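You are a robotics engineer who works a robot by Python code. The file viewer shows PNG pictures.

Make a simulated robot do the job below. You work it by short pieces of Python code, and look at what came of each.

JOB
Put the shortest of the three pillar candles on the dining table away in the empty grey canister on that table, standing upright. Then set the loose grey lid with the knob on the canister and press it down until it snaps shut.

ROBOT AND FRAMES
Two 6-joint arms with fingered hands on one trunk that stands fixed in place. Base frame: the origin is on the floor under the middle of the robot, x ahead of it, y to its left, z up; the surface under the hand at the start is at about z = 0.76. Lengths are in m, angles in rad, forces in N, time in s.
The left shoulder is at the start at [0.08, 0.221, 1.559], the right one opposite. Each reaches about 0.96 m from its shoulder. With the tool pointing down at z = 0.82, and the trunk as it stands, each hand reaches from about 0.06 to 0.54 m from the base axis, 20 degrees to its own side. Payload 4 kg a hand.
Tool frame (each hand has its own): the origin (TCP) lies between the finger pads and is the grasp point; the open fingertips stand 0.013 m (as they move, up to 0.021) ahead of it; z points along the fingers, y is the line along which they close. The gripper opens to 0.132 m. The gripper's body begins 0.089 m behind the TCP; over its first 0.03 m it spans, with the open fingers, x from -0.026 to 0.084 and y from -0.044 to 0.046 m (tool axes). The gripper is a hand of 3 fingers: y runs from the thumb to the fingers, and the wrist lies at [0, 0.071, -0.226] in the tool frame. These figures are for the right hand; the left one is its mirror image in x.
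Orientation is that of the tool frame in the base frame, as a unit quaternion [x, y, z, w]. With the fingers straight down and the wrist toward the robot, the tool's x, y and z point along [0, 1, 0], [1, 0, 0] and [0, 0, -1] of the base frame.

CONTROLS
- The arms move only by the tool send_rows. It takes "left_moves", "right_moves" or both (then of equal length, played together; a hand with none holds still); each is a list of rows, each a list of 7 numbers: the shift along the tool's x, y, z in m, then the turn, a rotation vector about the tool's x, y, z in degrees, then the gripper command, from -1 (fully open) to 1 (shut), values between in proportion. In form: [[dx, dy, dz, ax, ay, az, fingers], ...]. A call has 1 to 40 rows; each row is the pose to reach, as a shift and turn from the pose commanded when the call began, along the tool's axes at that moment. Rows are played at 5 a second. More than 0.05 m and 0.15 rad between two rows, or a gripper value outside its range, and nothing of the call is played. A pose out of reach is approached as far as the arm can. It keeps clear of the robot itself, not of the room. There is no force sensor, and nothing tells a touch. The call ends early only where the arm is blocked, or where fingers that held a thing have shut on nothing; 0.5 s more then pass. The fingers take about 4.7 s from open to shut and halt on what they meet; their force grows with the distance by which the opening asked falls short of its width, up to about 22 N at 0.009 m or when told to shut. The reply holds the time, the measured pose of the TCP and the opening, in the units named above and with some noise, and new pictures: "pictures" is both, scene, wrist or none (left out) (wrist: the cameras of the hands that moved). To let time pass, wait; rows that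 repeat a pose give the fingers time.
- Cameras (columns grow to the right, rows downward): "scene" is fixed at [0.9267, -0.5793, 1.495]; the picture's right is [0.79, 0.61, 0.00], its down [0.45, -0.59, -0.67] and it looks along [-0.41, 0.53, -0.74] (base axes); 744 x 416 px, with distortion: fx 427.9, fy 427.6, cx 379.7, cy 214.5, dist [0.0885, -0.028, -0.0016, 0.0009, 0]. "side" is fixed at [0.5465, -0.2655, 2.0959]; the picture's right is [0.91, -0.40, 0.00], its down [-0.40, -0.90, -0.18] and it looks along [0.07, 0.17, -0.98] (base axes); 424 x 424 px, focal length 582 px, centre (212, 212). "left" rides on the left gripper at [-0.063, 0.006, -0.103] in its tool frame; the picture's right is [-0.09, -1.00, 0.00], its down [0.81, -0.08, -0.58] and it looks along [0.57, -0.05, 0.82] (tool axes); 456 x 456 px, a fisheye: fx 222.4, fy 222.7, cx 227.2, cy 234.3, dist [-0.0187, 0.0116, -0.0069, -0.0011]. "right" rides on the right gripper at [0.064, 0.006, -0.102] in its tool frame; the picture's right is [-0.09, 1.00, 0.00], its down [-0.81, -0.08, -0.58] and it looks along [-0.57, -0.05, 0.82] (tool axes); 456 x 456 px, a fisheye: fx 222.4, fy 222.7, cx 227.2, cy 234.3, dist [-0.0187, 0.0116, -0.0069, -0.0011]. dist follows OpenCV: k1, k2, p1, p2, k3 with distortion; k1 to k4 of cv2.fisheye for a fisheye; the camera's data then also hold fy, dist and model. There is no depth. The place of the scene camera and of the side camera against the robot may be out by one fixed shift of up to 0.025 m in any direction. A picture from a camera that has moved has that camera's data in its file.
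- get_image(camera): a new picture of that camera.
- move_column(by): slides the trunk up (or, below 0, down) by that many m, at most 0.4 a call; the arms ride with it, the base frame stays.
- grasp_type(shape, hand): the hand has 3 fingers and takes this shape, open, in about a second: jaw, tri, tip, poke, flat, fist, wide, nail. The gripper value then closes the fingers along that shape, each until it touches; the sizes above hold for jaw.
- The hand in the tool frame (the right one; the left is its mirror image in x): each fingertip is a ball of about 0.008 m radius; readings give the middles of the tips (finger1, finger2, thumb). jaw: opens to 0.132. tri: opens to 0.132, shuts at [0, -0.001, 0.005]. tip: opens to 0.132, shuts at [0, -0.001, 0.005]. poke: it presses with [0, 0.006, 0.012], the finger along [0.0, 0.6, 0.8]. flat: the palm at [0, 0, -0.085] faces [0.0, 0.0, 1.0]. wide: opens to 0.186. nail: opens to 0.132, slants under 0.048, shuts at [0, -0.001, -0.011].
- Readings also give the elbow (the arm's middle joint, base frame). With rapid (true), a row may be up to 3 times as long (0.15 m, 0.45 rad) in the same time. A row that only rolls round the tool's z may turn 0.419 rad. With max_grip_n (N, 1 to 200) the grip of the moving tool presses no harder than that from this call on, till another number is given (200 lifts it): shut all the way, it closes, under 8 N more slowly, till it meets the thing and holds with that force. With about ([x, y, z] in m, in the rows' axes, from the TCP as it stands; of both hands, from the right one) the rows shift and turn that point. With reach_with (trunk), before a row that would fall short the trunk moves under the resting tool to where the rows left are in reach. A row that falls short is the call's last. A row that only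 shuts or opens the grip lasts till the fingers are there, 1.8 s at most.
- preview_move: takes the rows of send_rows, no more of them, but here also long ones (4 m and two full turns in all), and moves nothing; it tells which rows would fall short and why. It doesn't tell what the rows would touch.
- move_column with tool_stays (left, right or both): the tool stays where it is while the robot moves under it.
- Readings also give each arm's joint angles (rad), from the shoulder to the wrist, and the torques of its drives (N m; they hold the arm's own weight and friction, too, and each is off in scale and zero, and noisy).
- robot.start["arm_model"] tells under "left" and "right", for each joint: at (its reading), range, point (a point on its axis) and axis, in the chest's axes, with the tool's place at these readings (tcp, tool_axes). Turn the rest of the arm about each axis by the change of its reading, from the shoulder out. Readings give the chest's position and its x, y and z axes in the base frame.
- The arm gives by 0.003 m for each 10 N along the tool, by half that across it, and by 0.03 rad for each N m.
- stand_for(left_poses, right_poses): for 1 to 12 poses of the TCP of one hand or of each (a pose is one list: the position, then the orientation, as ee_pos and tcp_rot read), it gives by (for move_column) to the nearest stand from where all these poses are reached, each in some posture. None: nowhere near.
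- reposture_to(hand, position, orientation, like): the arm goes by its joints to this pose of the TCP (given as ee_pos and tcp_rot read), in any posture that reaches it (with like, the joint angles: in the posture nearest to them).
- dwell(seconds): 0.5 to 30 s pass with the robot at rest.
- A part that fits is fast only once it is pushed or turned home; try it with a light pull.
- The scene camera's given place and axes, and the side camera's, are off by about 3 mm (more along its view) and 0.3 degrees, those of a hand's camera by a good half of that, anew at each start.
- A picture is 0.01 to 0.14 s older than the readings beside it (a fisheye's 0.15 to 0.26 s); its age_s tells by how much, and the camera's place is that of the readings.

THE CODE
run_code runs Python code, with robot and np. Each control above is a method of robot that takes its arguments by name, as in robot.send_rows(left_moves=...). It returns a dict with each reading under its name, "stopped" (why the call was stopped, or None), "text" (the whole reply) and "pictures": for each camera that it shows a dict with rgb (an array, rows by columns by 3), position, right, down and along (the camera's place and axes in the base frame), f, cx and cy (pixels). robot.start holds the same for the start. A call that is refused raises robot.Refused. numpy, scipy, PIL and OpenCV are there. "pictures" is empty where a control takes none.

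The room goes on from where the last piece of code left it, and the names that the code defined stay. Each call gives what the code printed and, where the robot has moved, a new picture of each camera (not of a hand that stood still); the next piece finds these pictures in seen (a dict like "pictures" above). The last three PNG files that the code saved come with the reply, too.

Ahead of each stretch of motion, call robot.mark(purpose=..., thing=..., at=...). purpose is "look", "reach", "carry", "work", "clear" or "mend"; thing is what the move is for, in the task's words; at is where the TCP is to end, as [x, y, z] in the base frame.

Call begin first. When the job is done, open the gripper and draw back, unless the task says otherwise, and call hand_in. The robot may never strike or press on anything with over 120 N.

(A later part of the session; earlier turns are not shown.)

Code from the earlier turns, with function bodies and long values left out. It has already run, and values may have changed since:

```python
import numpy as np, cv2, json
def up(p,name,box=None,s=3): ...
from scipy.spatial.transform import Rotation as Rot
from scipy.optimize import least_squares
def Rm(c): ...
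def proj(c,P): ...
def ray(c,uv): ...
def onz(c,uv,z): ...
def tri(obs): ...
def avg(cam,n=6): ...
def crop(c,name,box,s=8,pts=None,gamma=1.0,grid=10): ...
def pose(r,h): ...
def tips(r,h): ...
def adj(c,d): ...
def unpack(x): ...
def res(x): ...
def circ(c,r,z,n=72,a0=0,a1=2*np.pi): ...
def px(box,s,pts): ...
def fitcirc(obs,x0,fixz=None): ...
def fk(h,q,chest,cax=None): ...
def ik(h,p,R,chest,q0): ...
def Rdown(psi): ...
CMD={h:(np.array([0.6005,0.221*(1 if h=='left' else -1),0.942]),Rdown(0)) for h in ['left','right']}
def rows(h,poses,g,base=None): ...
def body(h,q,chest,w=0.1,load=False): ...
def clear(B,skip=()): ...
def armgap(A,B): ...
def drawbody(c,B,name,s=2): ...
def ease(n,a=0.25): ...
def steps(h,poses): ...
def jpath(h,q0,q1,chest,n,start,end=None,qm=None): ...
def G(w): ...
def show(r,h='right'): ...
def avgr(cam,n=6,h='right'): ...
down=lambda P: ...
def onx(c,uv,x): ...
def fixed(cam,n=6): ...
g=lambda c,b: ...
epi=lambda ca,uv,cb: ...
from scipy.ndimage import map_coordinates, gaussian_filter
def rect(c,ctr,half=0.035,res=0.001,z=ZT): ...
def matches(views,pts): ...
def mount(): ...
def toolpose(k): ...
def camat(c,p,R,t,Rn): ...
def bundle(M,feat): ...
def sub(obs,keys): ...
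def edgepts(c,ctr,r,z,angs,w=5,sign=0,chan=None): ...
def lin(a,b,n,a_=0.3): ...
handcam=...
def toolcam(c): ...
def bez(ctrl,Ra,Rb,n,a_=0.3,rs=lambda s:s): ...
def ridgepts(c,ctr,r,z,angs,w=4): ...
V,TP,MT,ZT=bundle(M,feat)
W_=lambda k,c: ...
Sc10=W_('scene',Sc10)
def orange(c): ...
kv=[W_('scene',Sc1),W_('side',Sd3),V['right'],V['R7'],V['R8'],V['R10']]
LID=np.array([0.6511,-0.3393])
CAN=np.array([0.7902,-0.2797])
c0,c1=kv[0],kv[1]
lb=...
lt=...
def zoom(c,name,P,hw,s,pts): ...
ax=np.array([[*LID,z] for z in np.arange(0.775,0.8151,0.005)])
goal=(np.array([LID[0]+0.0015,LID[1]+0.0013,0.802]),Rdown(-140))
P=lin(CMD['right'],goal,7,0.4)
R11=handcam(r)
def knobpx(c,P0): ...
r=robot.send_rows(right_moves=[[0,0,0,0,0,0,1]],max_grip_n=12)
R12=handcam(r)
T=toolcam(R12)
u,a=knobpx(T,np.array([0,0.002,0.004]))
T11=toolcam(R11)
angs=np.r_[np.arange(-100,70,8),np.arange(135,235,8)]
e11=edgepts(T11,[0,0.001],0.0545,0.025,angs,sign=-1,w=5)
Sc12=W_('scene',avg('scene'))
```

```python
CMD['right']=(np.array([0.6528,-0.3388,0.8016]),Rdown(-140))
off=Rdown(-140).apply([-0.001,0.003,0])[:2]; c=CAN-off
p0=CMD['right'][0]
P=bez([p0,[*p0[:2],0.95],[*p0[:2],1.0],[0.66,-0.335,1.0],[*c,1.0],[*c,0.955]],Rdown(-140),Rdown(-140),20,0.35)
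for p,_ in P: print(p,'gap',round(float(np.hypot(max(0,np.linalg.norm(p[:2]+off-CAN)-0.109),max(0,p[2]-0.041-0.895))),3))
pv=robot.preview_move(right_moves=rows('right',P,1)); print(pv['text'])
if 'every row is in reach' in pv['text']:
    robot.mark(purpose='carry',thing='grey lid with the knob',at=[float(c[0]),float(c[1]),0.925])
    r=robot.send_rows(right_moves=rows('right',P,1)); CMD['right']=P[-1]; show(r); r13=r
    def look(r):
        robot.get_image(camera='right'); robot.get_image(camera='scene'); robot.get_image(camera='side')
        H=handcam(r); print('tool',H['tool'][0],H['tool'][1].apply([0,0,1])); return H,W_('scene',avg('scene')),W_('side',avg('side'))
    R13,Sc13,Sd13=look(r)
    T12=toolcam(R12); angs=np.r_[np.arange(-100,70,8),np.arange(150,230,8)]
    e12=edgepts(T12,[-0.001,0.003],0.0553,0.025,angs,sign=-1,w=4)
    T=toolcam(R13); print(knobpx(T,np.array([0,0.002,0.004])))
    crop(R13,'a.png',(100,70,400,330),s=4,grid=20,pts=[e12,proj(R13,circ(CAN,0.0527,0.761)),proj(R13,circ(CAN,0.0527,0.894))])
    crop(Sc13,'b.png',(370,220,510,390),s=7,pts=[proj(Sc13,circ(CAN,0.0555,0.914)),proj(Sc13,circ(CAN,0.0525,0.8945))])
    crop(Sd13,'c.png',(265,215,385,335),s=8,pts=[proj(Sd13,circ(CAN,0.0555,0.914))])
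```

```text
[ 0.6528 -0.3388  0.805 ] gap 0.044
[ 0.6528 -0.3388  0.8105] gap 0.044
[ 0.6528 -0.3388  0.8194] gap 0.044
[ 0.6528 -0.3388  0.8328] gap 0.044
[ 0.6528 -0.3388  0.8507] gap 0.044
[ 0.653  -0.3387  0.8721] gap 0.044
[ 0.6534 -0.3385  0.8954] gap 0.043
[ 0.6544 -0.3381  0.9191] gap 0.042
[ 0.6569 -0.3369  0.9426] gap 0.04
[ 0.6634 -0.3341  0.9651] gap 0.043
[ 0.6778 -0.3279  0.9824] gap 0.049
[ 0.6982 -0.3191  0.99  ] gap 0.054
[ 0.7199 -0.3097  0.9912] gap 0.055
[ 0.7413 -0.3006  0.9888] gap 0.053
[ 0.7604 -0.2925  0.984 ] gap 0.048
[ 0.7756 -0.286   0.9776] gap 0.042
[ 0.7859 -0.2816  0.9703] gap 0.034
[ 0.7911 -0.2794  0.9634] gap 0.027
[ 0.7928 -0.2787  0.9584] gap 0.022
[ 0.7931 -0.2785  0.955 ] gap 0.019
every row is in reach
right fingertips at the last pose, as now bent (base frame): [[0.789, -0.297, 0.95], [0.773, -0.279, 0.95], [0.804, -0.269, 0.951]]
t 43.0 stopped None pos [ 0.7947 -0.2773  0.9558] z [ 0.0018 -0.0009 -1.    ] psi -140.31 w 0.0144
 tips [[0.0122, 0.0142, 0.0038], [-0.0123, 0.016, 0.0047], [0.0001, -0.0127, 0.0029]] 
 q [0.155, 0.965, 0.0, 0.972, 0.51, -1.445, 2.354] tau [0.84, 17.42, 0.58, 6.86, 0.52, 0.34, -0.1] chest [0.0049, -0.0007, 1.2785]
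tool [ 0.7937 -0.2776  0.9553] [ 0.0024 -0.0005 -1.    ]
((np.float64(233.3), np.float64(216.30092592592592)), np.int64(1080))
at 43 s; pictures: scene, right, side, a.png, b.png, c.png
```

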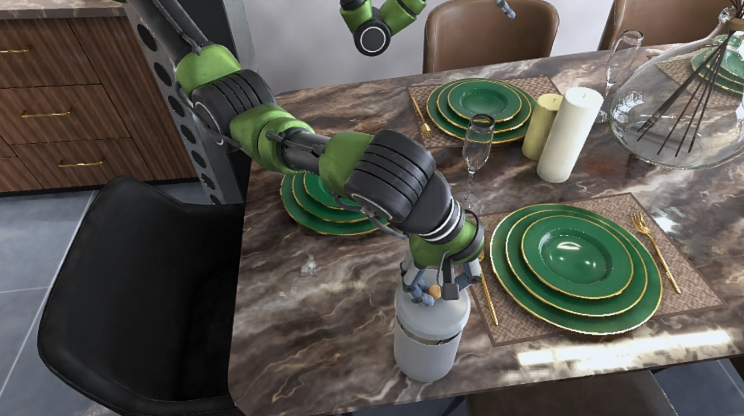

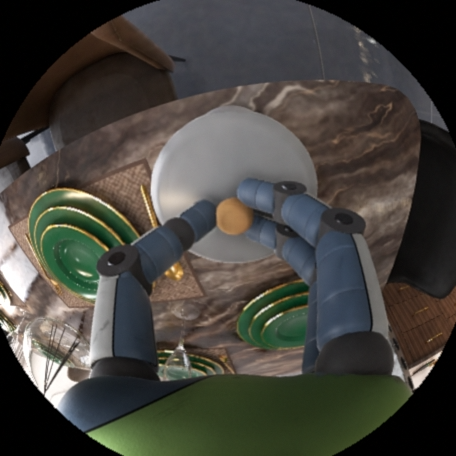

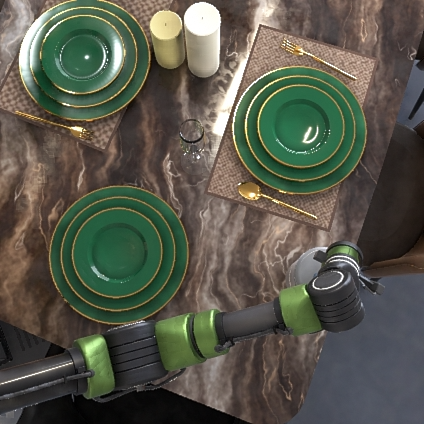

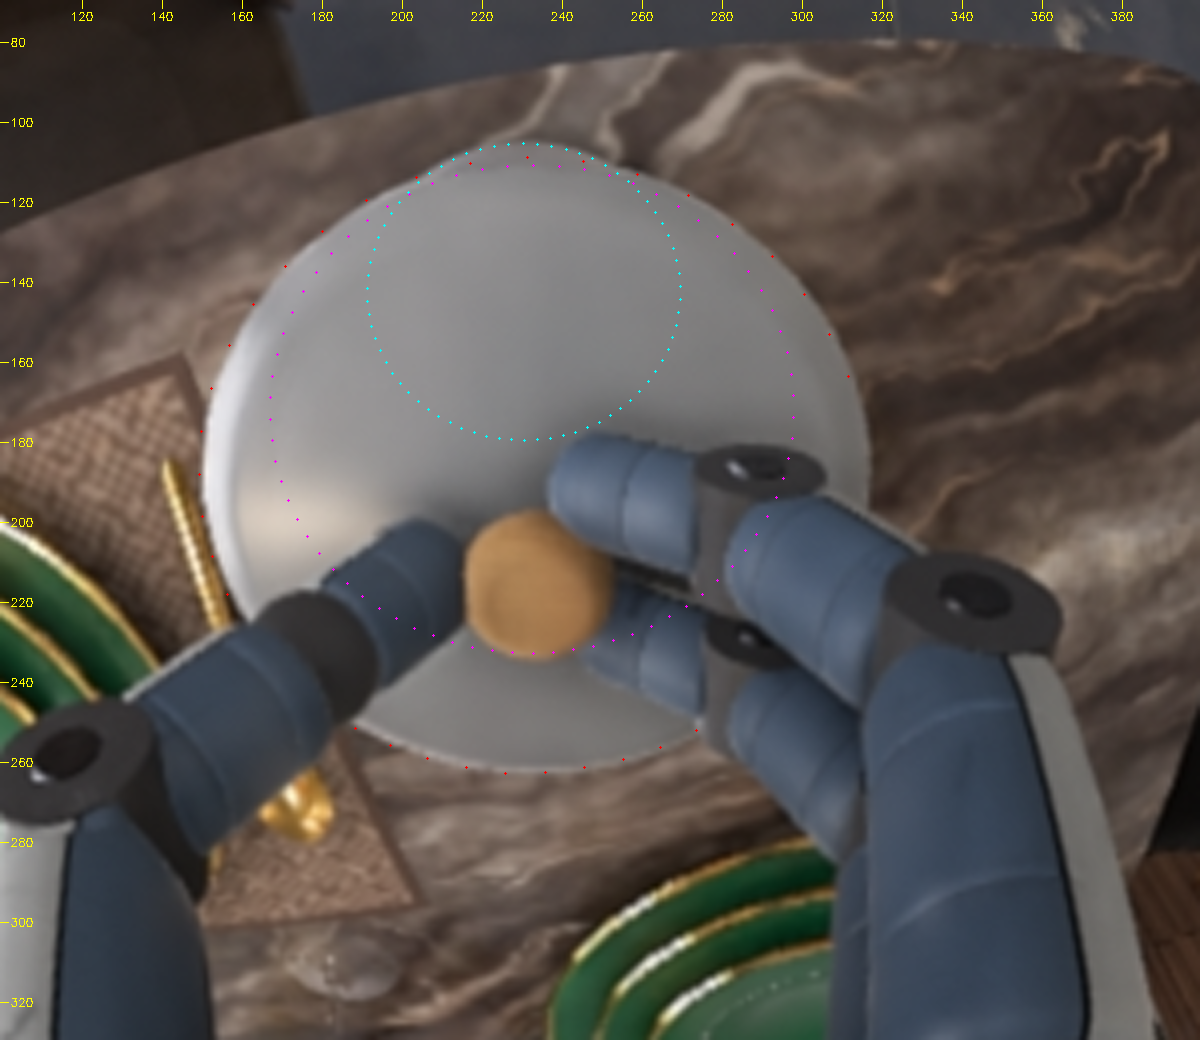

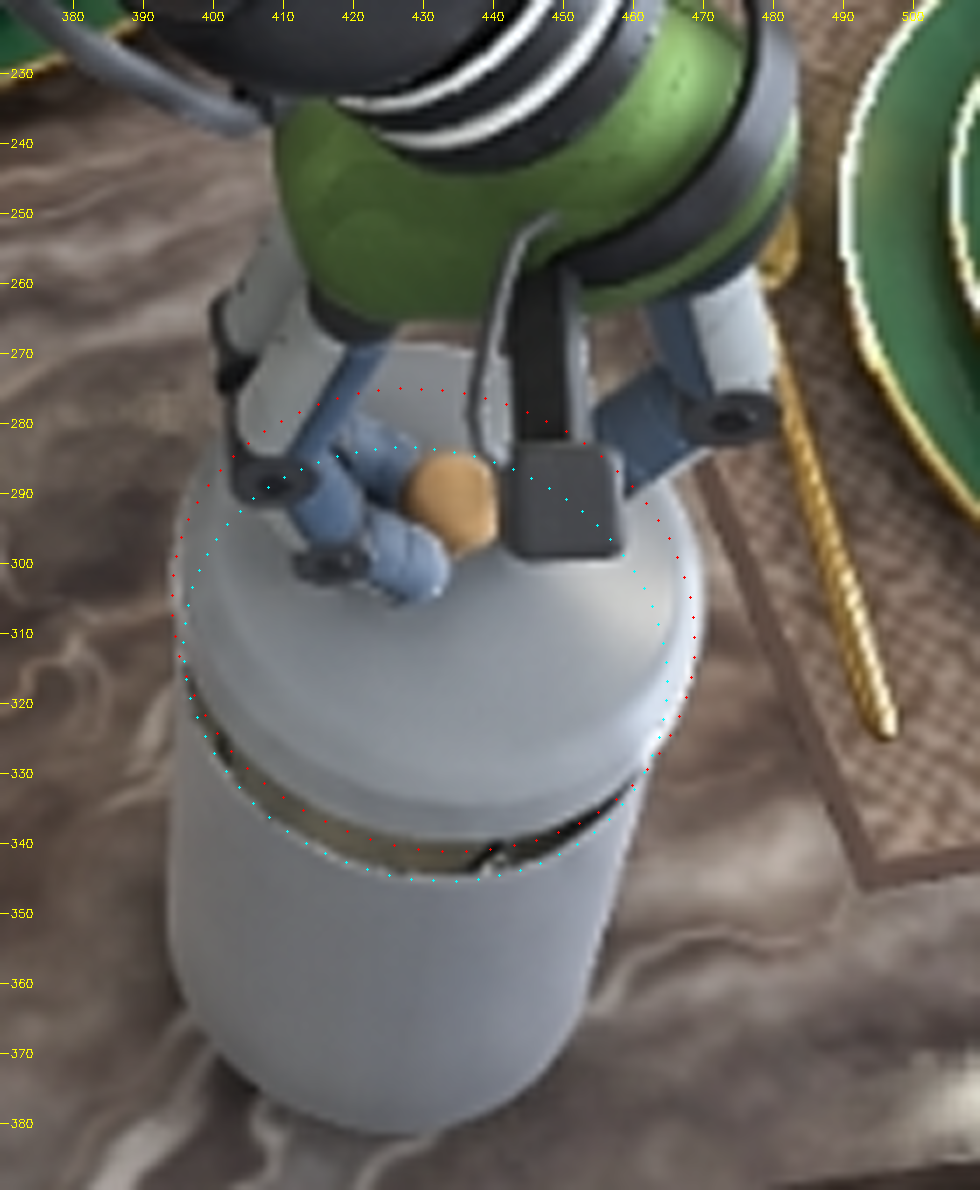

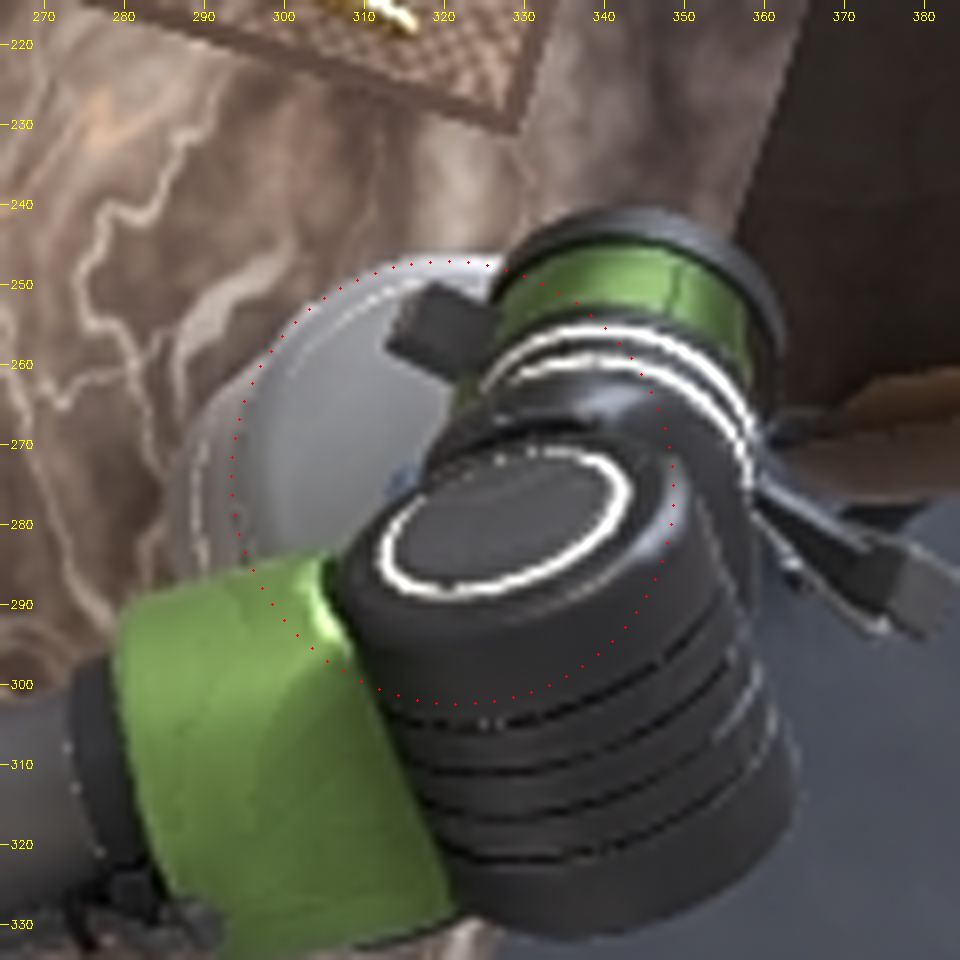

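```python
from scipy.spatial import ConvexHull
def lidpts(sh):
    R0,R1_,H,rho=sh; rings=[(R0,0.0)]+[(R1_-rho+rho*np.cos(a),H+rho*np.sin(a)) for a in np.radians([0,15,30,45,60,75])]
    return np.concatenate([circ([0,0],r_,z,180) for r_,z in rings])
def silres(c,Pw,uv):
    h=ConvexHull(proj(c,Pw)); return (uv@h.equations[:,:2].T+h.equations[:,2]).max(1)
def blue(c):
    a=c['rgb']; return a[...,2]-0.6*a[...,0]
def siledges(c,Pw,angs,w=3.5,chan=None):
    Q=proj(c,Pw); h=ConvexHull(Q); ctr=Q[h.vertices].mean(0); ctr=(Q.max(0)+Q.min(0))/2; im=blue(c) if chan is None else chan; out=[]
    for a in np.radians(angs):
        d=np.array([np.cos(a),np.sin(a)]); E=h.equations; den=E[:,:2]@d; tt=np.where(den>1e-9,-(E[:,:2]@ctr+E[:,2])/np.maximum(den,1e-9),1e9); i=tt.argmin()
        u=ctr+d*tt[i]; n_=E[i,:2]; t=np.array([-n_[1],n_[0]]); s=np.arange(-w,w+0.01,0.1)
        pr=np.mean([map_coordinates(im,[u[1]+s*n_[1]+k*t[1],u[0]+s*n_[0]+k*t[0]],order=1) for k in (-1,0,1)],0)
        out.append(u+n_*s[np.gradient(gaussian_filter(pr,5)).argmin()])
    return np.array(out)
sh0=np.array([0.0555,0.055,0.014,0.006]); base=np.array([*LID,0.761])
rest=[(c0,np.arange(0,360,10)),(c1,np.arange(0,360,10)),(V['right'],np.arange(0,360,10)),(V['R10'],np.r_[np.arange(150,365,10),np.arange(65,125,10)]),(R11,np.r_[np.arange(165,350,10),np.arange(62,118,8)]),(V['R8'],np.arange(200,420,10))]
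re_=[(c,siledges(c,lidpts(sh0)+base,a)) for c,a in rest]
s=least_squares(lambda x:np.concatenate([silres(c,lidpts(x[3:])+x[:3],e) for c,e in re_]),np.r_[base,sh0],x_scale=0.001,loss='soft_l1',f_scale=0.3); print(s.x,np.std(s.fun)); SH=s.x[3:]; KH=0.798-s.x[2]; LZ0=s.x[2]
def lidpose(H,Sc,Sd,x0,aH=np.r_[np.arange(165,245,6),np.arange(292,352,6),np.arange(62,118,6)],aS=np.r_[np.arange(-25,30,6),np.arange(50,160,6),np.arange(172,215,6)],aD=np.arange(215,280,6),verbose=True):
    Pw=lambda x:Rot.from_rotvec([x[3],x[4],0]).apply(lidpts(SH))+x[:3]; K=lambda x:Rot.from_rotvec([x[3],x[4],0]).apply([0,0,KH])+x[:3]
    x=np.array(x0,float)
    for it in range(2):
        E=[(c,siledges(c,Pw(x),a,w=3.5-it)) for c,a in [(H,aH),(Sc,aS),(Sd,aD)] if len(a)]
        ku=np.array(knobpx(H,K(x))[0])+KOFF
        s=least_squares(lambda x:np.concatenate([silres(c,Pw(x),e) for c,e in E]+[2*(proj(H,K(x))[0]-ku)]),x,x_scale=[.001,.001,.001,.02,.02],loss='soft_l1',f_scale=0.3); x=s.x
    if verbose: print('lid bottom centre',x[:3],'off',(x[:2]-CAN)*1000,'tilt deg',np.degrees(x[3:]),'rms',np.std(s.fun))
    return x,E
KOFF=np.array([0,-0.5])
x13,E=lidpose(R13,Sc13,Sd13,[*CAN,0.915,0,0])
print('hand only'); xh,_=lidpose(R13,Sc13,Sd13,x13,aS=[],aD=[])
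print('hand only at rest, gripped'); lidpose(R12,Sc12,Sd13,[*LID,0.761,0,0],aS=[],aD=[])
crop(R13,'a.png',(100,70,400,330),s=4,grid=20,pts=[E[0][1]]); crop(Sc13,'b.png',(380,250,490,390),s=8,pts=[E[1][1]])
def cyl(x,r_=0.0528): return np.concatenate([circ(x,r_,0.7615,180),circ(x,r_,0.8945,180)])
ec=[(Sc10,siledges(Sc10,cyl(CAN),np.arange(0,190,6))),(V['R10'],px((0,0),3,[(100,322),(180,303),(260,291),(320,320),(362,380),(377,450),(360,515),(190,703),(130,783)]))]
s=least_squares(lambda x:np.concatenate([silres(c,cyl(x[:2],x[2]),e) for c,e in ec[:1]]),[*CAN,0.0528],x_scale=0.001,loss='soft_l1',f_scale=0.3); print('can by scene silhouette',s.x,np.std(s.fun))
```

```text
[ 0.6511 -0.3395  0.7615  0.0557  0.0553  0.0138  0.0015] 0.24625464054845592
lid bottom centre [ 0.7899 -0.2794  0.9169] off [-0.2654  0.287 ] tilt deg [-1.2788  1.3903] rms 0.24142707904986
hand only
lid bottom centre [ 0.79   -0.2794  0.9167] off [-0.1684  0.3134] tilt deg [-0.9599  1.4631] rms 0.18909005461867465
hand only at rest, gripped
lid bottom centre [ 0.65   -0.3405  0.762 ] off [-140.1913  -60.7882] tilt deg [-0.071   0.6414] rms 0.15067588734210907
can by scene silhouette [ 0.7894 -0.2794  0.0533] 0.4844559302910321
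at 43 s; pictures: a.png, b.png
```

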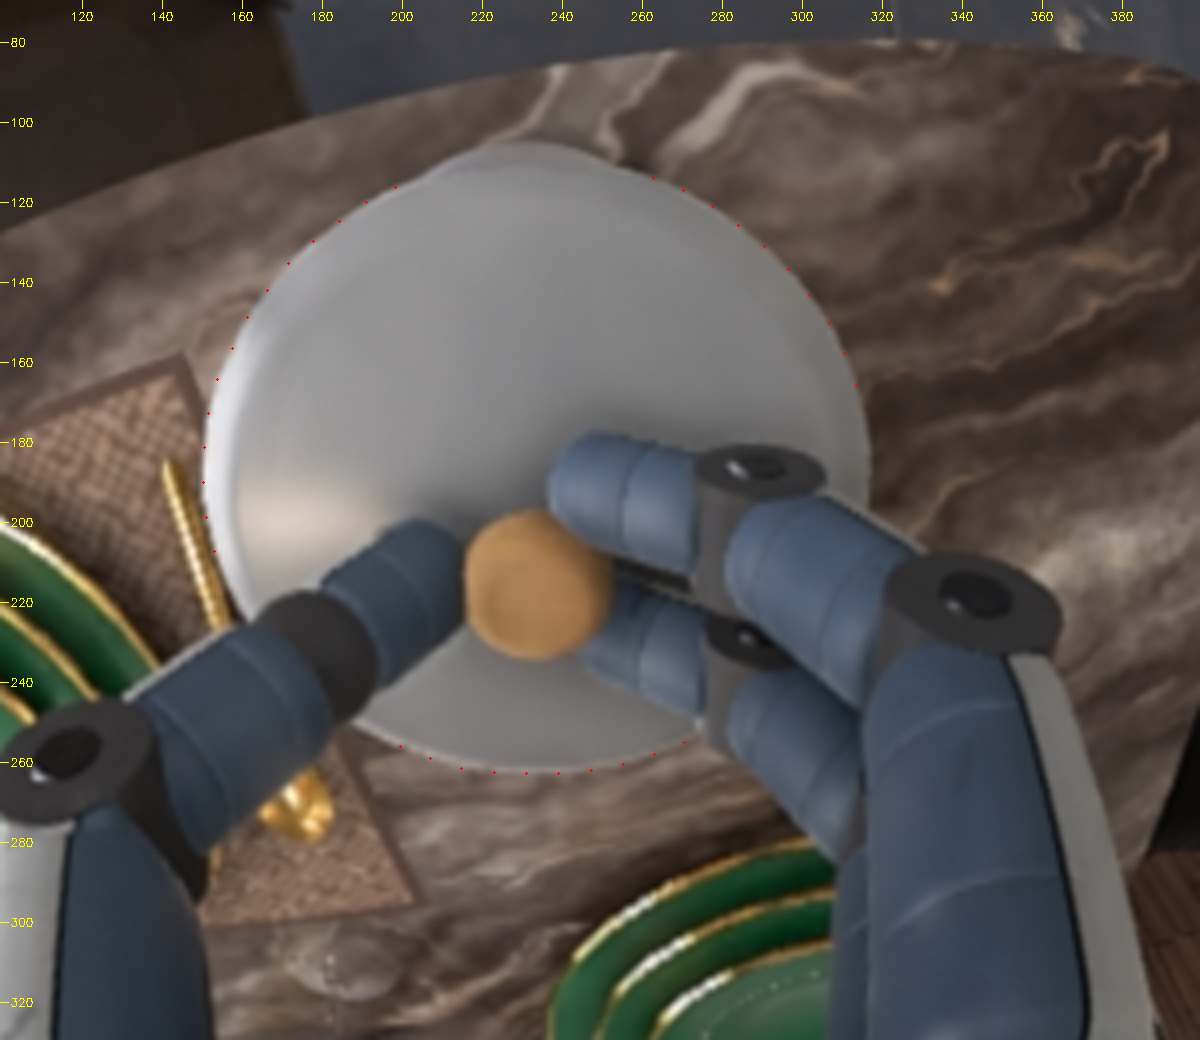

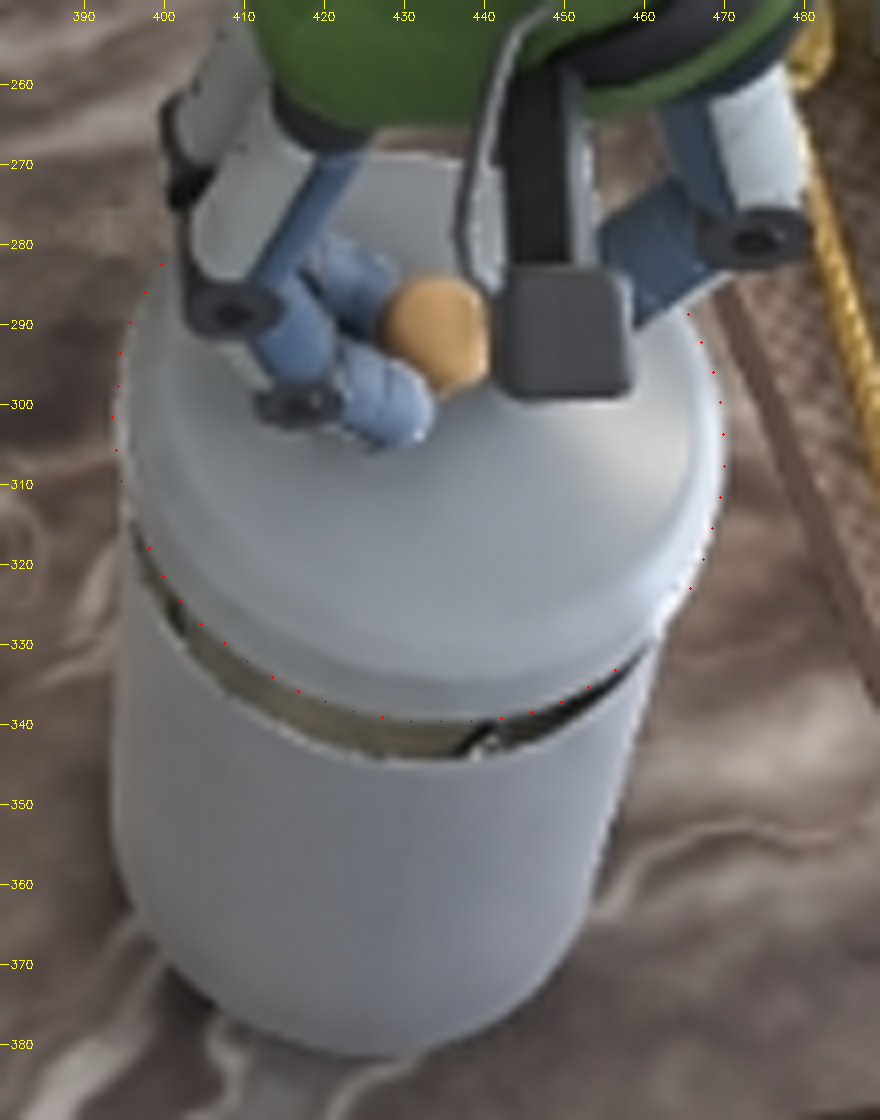

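```python
def lidgoal(H,x,z,kt=1.0,bias=(0,0)):
    p,R=H['tool']; D=Rot.from_rotvec([-kt*x[3],-kt*x[4],0]); return (np.array([CAN[0]+bias[0],CAN[1]+bias[1],z])+D.apply(p-x[:3]),D*R)
CMD['right']=R13['tool']
P=lin(CMD['right'],lidgoal(R13,x13,0.899,0.9,(-0.0004,0)),5,0.4)
r=robot.send_rows(right_moves=rows('right',P,1)); CMD['right']=P[-1]; show(r); r14=r
R14,Sc14,Sd14=look(r); print('cmd',P[-1][0])
x14,E=lidpose(R14,Sc14,Sd14,[*CAN,0.899,0,0],aS=np.r_[np.arange(-25,25,5),np.arange(180,215,5)]); lidpose(R14,Sc14,Sd14,x14,aS=[],aD=[])
crop(R14,'a.png',(100,70,400,330),s=4,grid=20,pts=[E[0][1],proj(R14,circ(CAN,0.0527,0.761))]); crop(Sc14,'b.png',(380,250,490,390),s=8,pts=[E[1][1],proj(Sc14,circ(CAN,0.0557,x14[2]))])
```

```text
t 44.4 stopped None pos [ 0.792  -0.2796  0.938 ] z [ 0.0228  0.0158 -0.9996] psi -140.16 w 0.0144
 tips [[0.0122, 0.0142, 0.0038], [-0.0123, 0.016, 0.0047], [0.0001, -0.0127, 0.0029]] 
 q [0.164, 0.929, 0.0, 0.986, 0.532, -1.412, 2.334] tau [0.28, 17.01, 0.29, 6.91, 0.58, 0.36, -0.13] chest [0.0049, -0.0008, 1.2785]
tool [ 0.7919 -0.279   0.9377] [ 0.0227  0.0151 -0.9996]
cmd [ 0.7927 -0.2787  0.9376]
lid bottom centre [ 0.7889 -0.2802  0.8991] off [-1.2754 -0.4875] tilt deg [-0.0525  0.6096] rms 0.2416662412489074
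lid bottom centre [ 0.7889 -0.2802  0.8991] off [-1.2732 -0.4956] tilt deg [-0.0796  0.6267] rms 0.17462550419059392
at 44 s; pictures: scene, right, side, a.png, b.png
```

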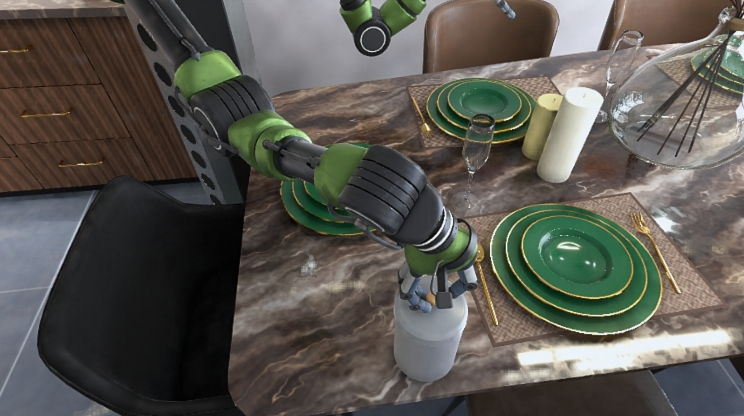

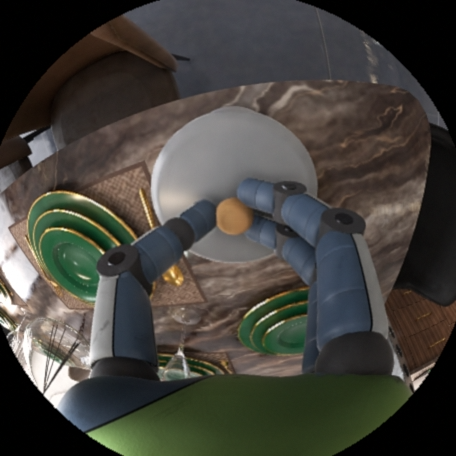

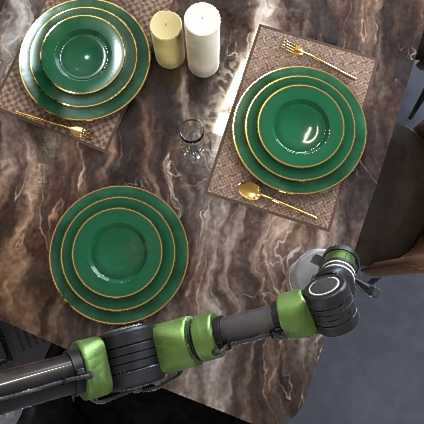

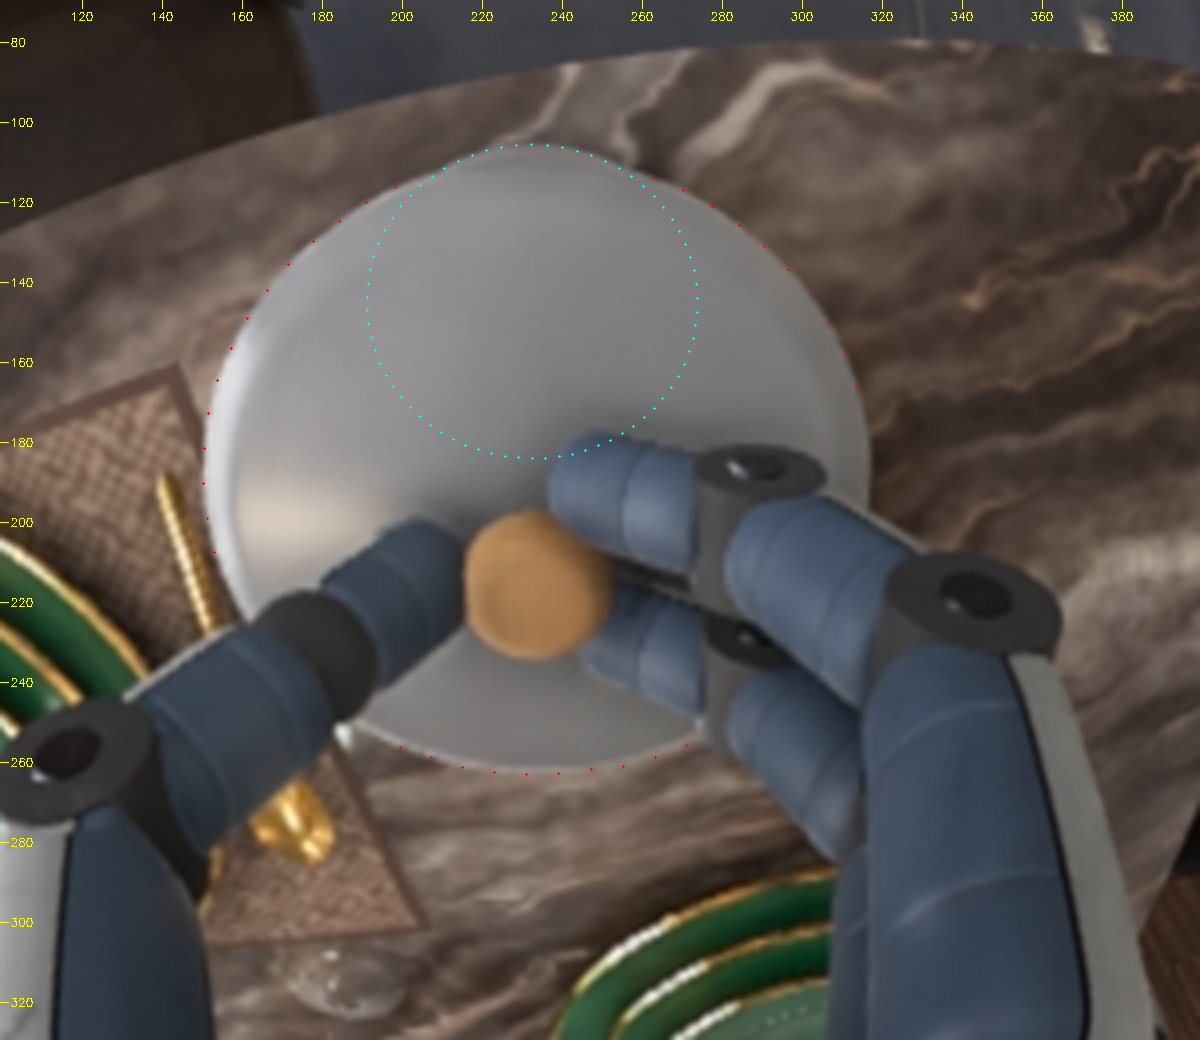

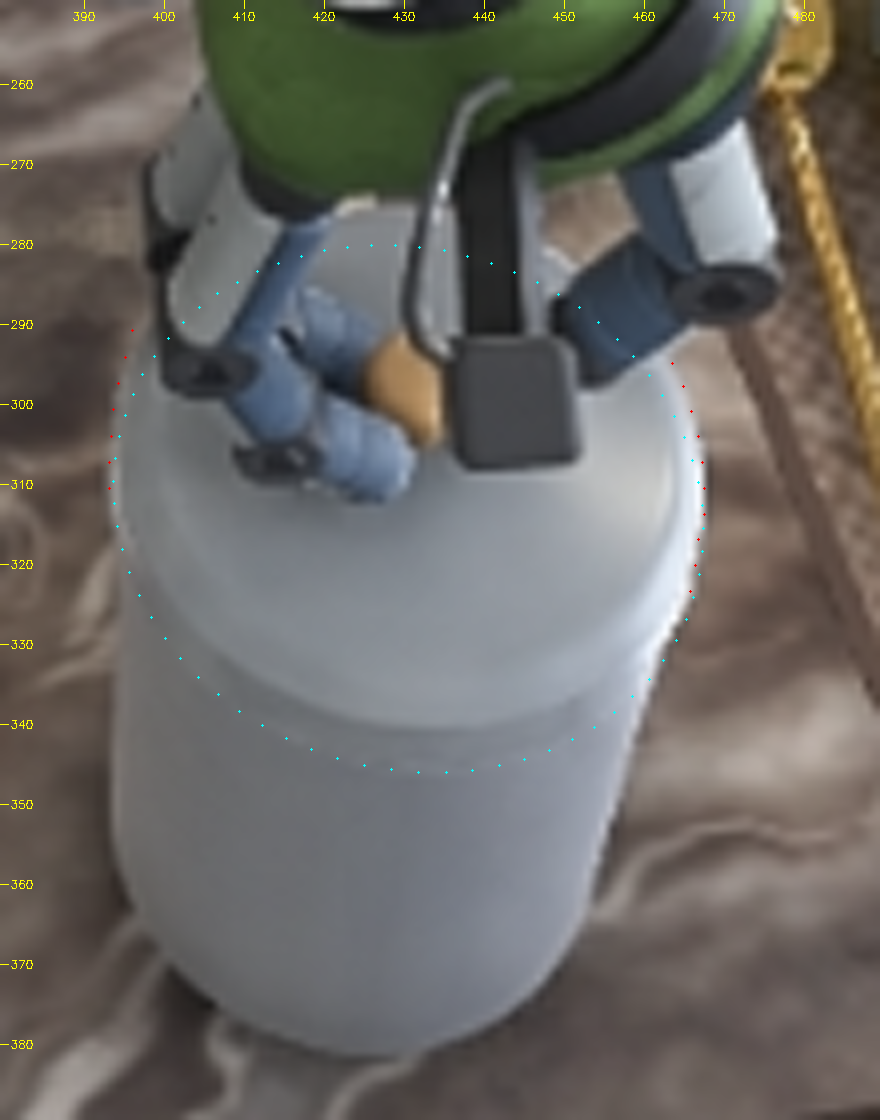

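```python
def fz(r):
    q=r['right_joint angles']; p,R,pts,ax=fk('right',q,np.array(r['chest position'])); d=np.array(r['right_joint torques'])-np.array(r14['right_joint torques'])
    return [round(float(-d[i]/np.cross(ax[i],p-pts[i])[2]),1) for i in (1,3,5)]
CMD['right']=R14['tool']; p0,Rp=CMD['right']
robot.mark(purpose='work',thing='grey lid on the canister',at=[0.793,-0.2785,0.92])
P=[(p0+[0.0011*a,0.0006*a,-d],Rp) for a,d in [(0.7,0.001),(1,0.003),(1,0.0055),(1,0.008),(1,0.0105),(1,0.012)]]
r=robot.send_rows(right_moves=rows('right',P,1)); CMD['right']=P[-1]; show(r); r15=r
def check(r,x0):
    H,Sc,Sd=look(r); print('cmd',CMD['right'][0],'force est',fz(r))
    x0=np.array(x0); x0[2]=H['tool'][0][2]-0.0386
    x,E=lidpose(H,Sc,Sd,x0,aS=np.r_[np.arange(-25,25,5),np.arange(180,215,5)])
    e=siledges(Sc,cyl(CAN),np.arange(30,160,5)); s=least_squares(lambda y:silres(Sc,cyl(y,0.0533),e),CAN,x_scale=0.001,loss='soft_l1',f_scale=0.3); print('can foot',s.x)
    crop(H,'a.png',(100,70,400,330),s=4,grid=20,pts=[E[0][1],proj(H,circ(CAN,0.0527,0.761))]); crop(Sc,'b.png',(380,250,490,390),s=8,pts=[E[1][1],proj(Sc,circ(CAN,0.0527,0.7615,20,-2.2,0.4))])
    return H,Sc,Sd,x
R15,Sc15,Sd15,x15=check(r,x14)
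```

```text
t 46.1 stopped None pos [ 0.7933 -0.2793  0.926 ] z [ 0.0228  0.0158 -0.9996] psi -140.16 w 0.0144
 tips [[0.0122, 0.0142, 0.0038], [-0.0123, 0.016, 0.0047], [0.0001, -0.0127, 0.0029]] 
 q [0.164, 0.923, 0.0, 0.96, 0.536, -1.384, 2.318] tau [0.32, 17.66, 0.23, 6.34, 0.6, 0.31, -0.1] chest [0.0048, -0.0008, 1.2785]
tool [ 0.7933 -0.2792  0.9261] [ 0.0227  0.0158 -0.9996]
cmd [ 0.793  -0.2784  0.9257] force est [-0.9, 1.5, 0.9]
lid bottom centre [ 0.7903 -0.2803  0.8872] off [ 0.106  -0.6345] tilt deg [-0.2354  0.3397] rms 0.20761098856656732
can foot [ 0.7894 -0.2793]
at 46 s; pictures: scene, right, side, a.png, b.png
```

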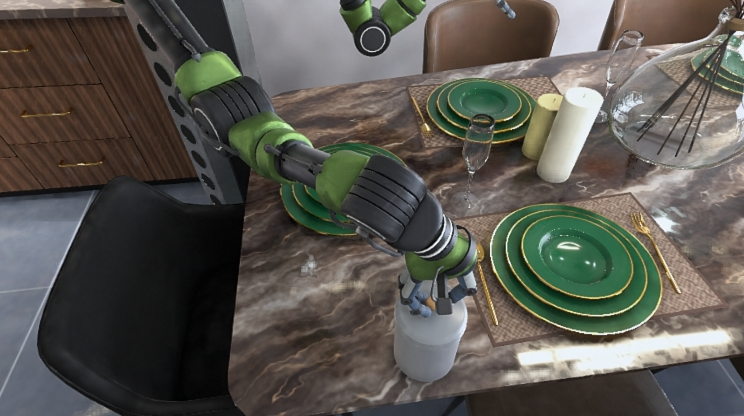

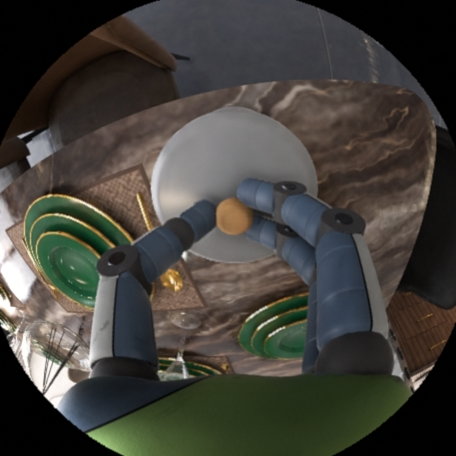

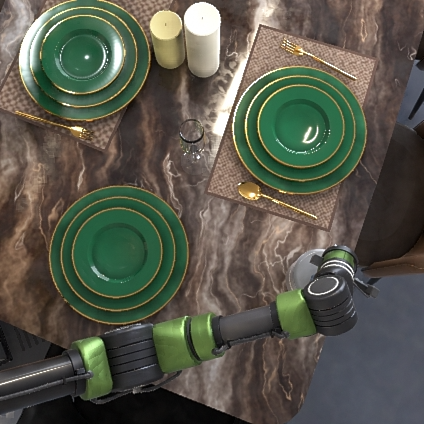

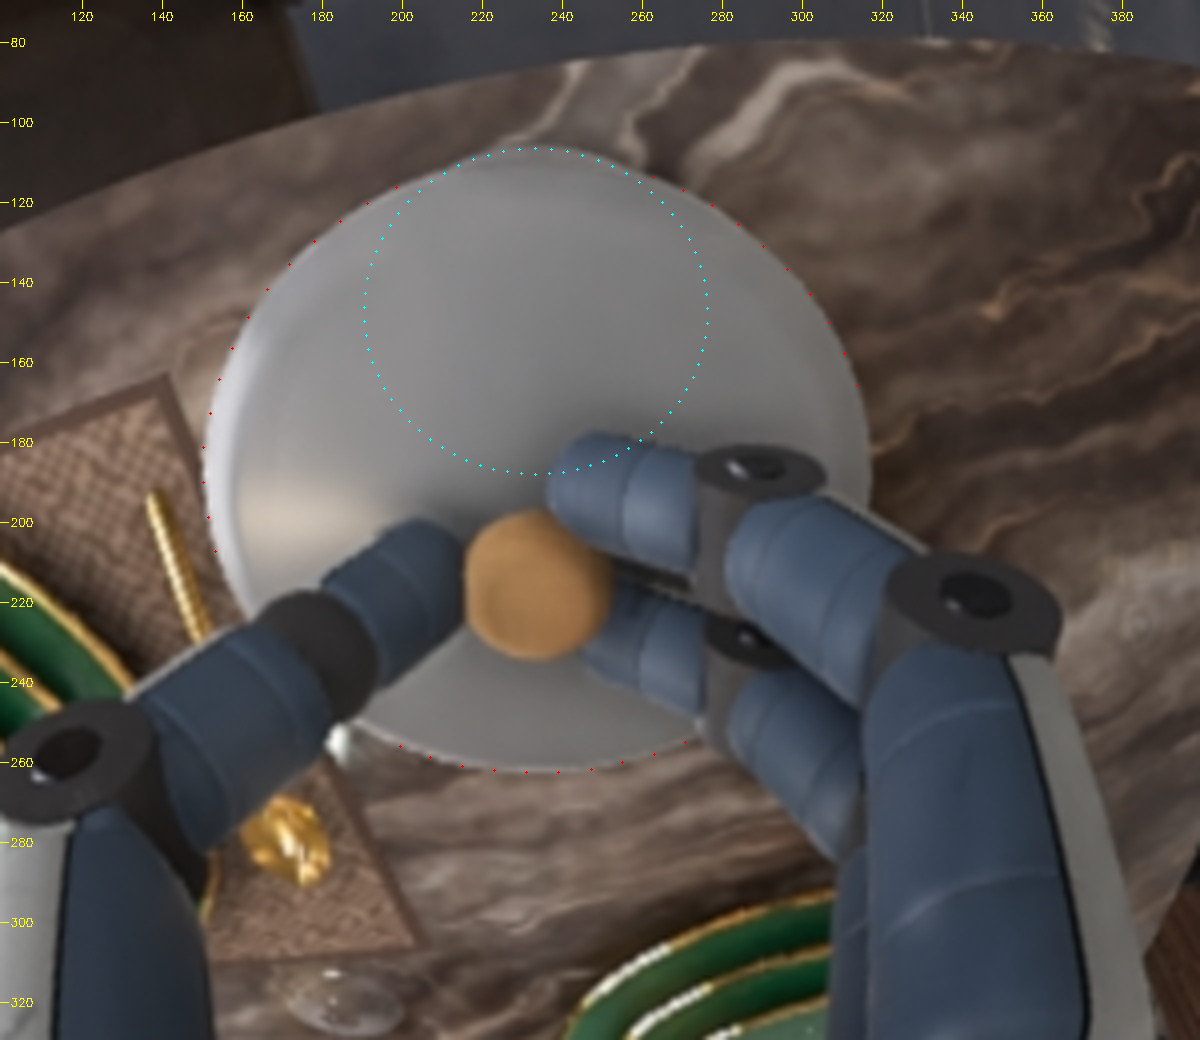

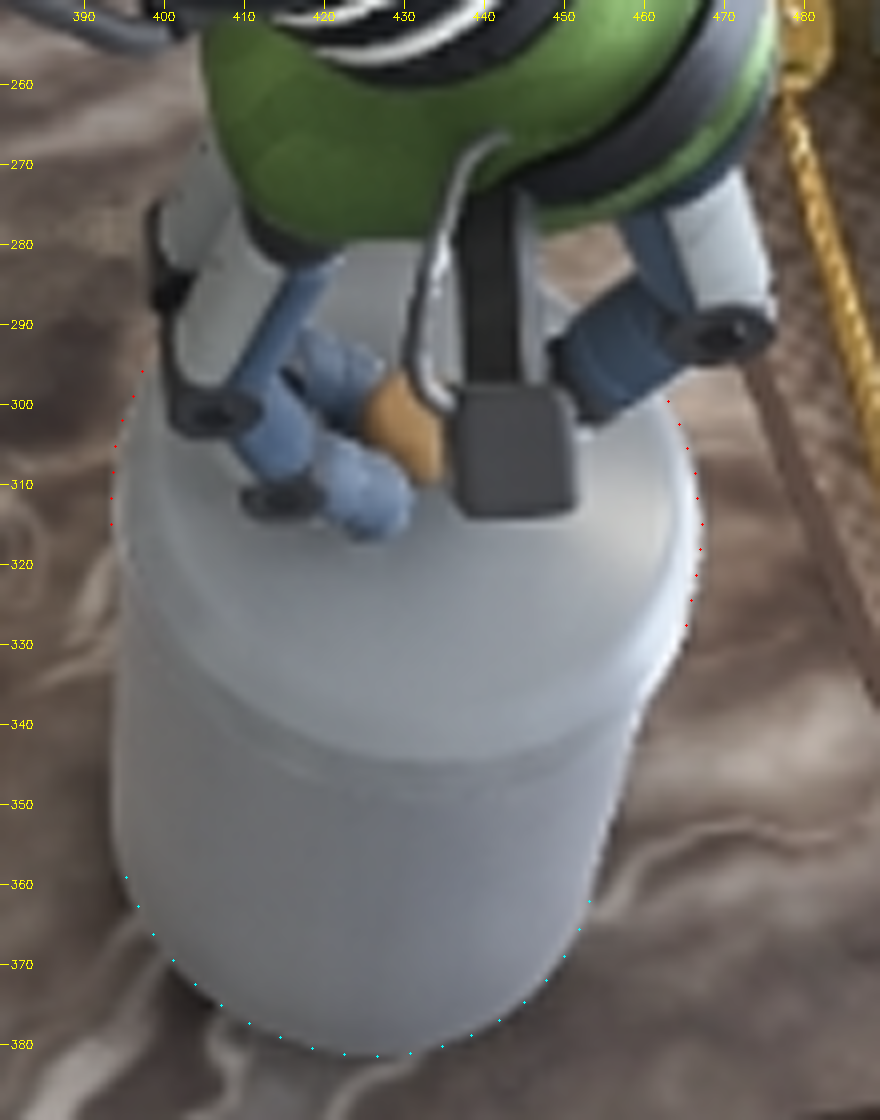

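```python
p0,Rp=CMD['right']
P=[(p0+[0,0.0004*min(1,d/0.004),-d],Rp) for d in np.linspace(0.002,0.016,8)]
r=robot.send_rows(right_moves=rows('right',P,1),max_grip_n=20); CMD['right']=P[-1]; show(r); r16=r
if r['stopped']: print(r['text'])
R16,Sc16,Sd16,x16=check(r,x15)
```

```text
t 47.9 stopped None pos [ 0.7912 -0.279   0.9194] z [ 0.0265  0.0141 -0.9996] psi -140.15 w 0.015
 tips [[0.012, 0.0136, 0.0036], [-0.0121, 0.0151, 0.0045], [0.0001, -0.0127, 0.0029]] 
 q [0.164, 0.923, 0.0, 0.937, 0.538, -1.363, 2.306] tau [-1.0, 9.57, 0.31, 0.73, -0.07, 0.22, -0.22] chest [0.0005, 0.0022, 1.2786]
tool [ 0.7921 -0.2785  0.9197] [ 0.0266  0.0147 -0.9995]
cmd [ 0.793  -0.278   0.9097] force est [10.5, 15.9, 2.7]
lid bottom centre [ 0.7892 -0.2797  0.8819] off [-1.0361 -0.0401] tilt deg [-0.2253  0.1516] rms 0.21539561998766438
can foot [ 0.7895 -0.2793]
at 48 s; pictures: scene, right, side, a.png, b.png
```

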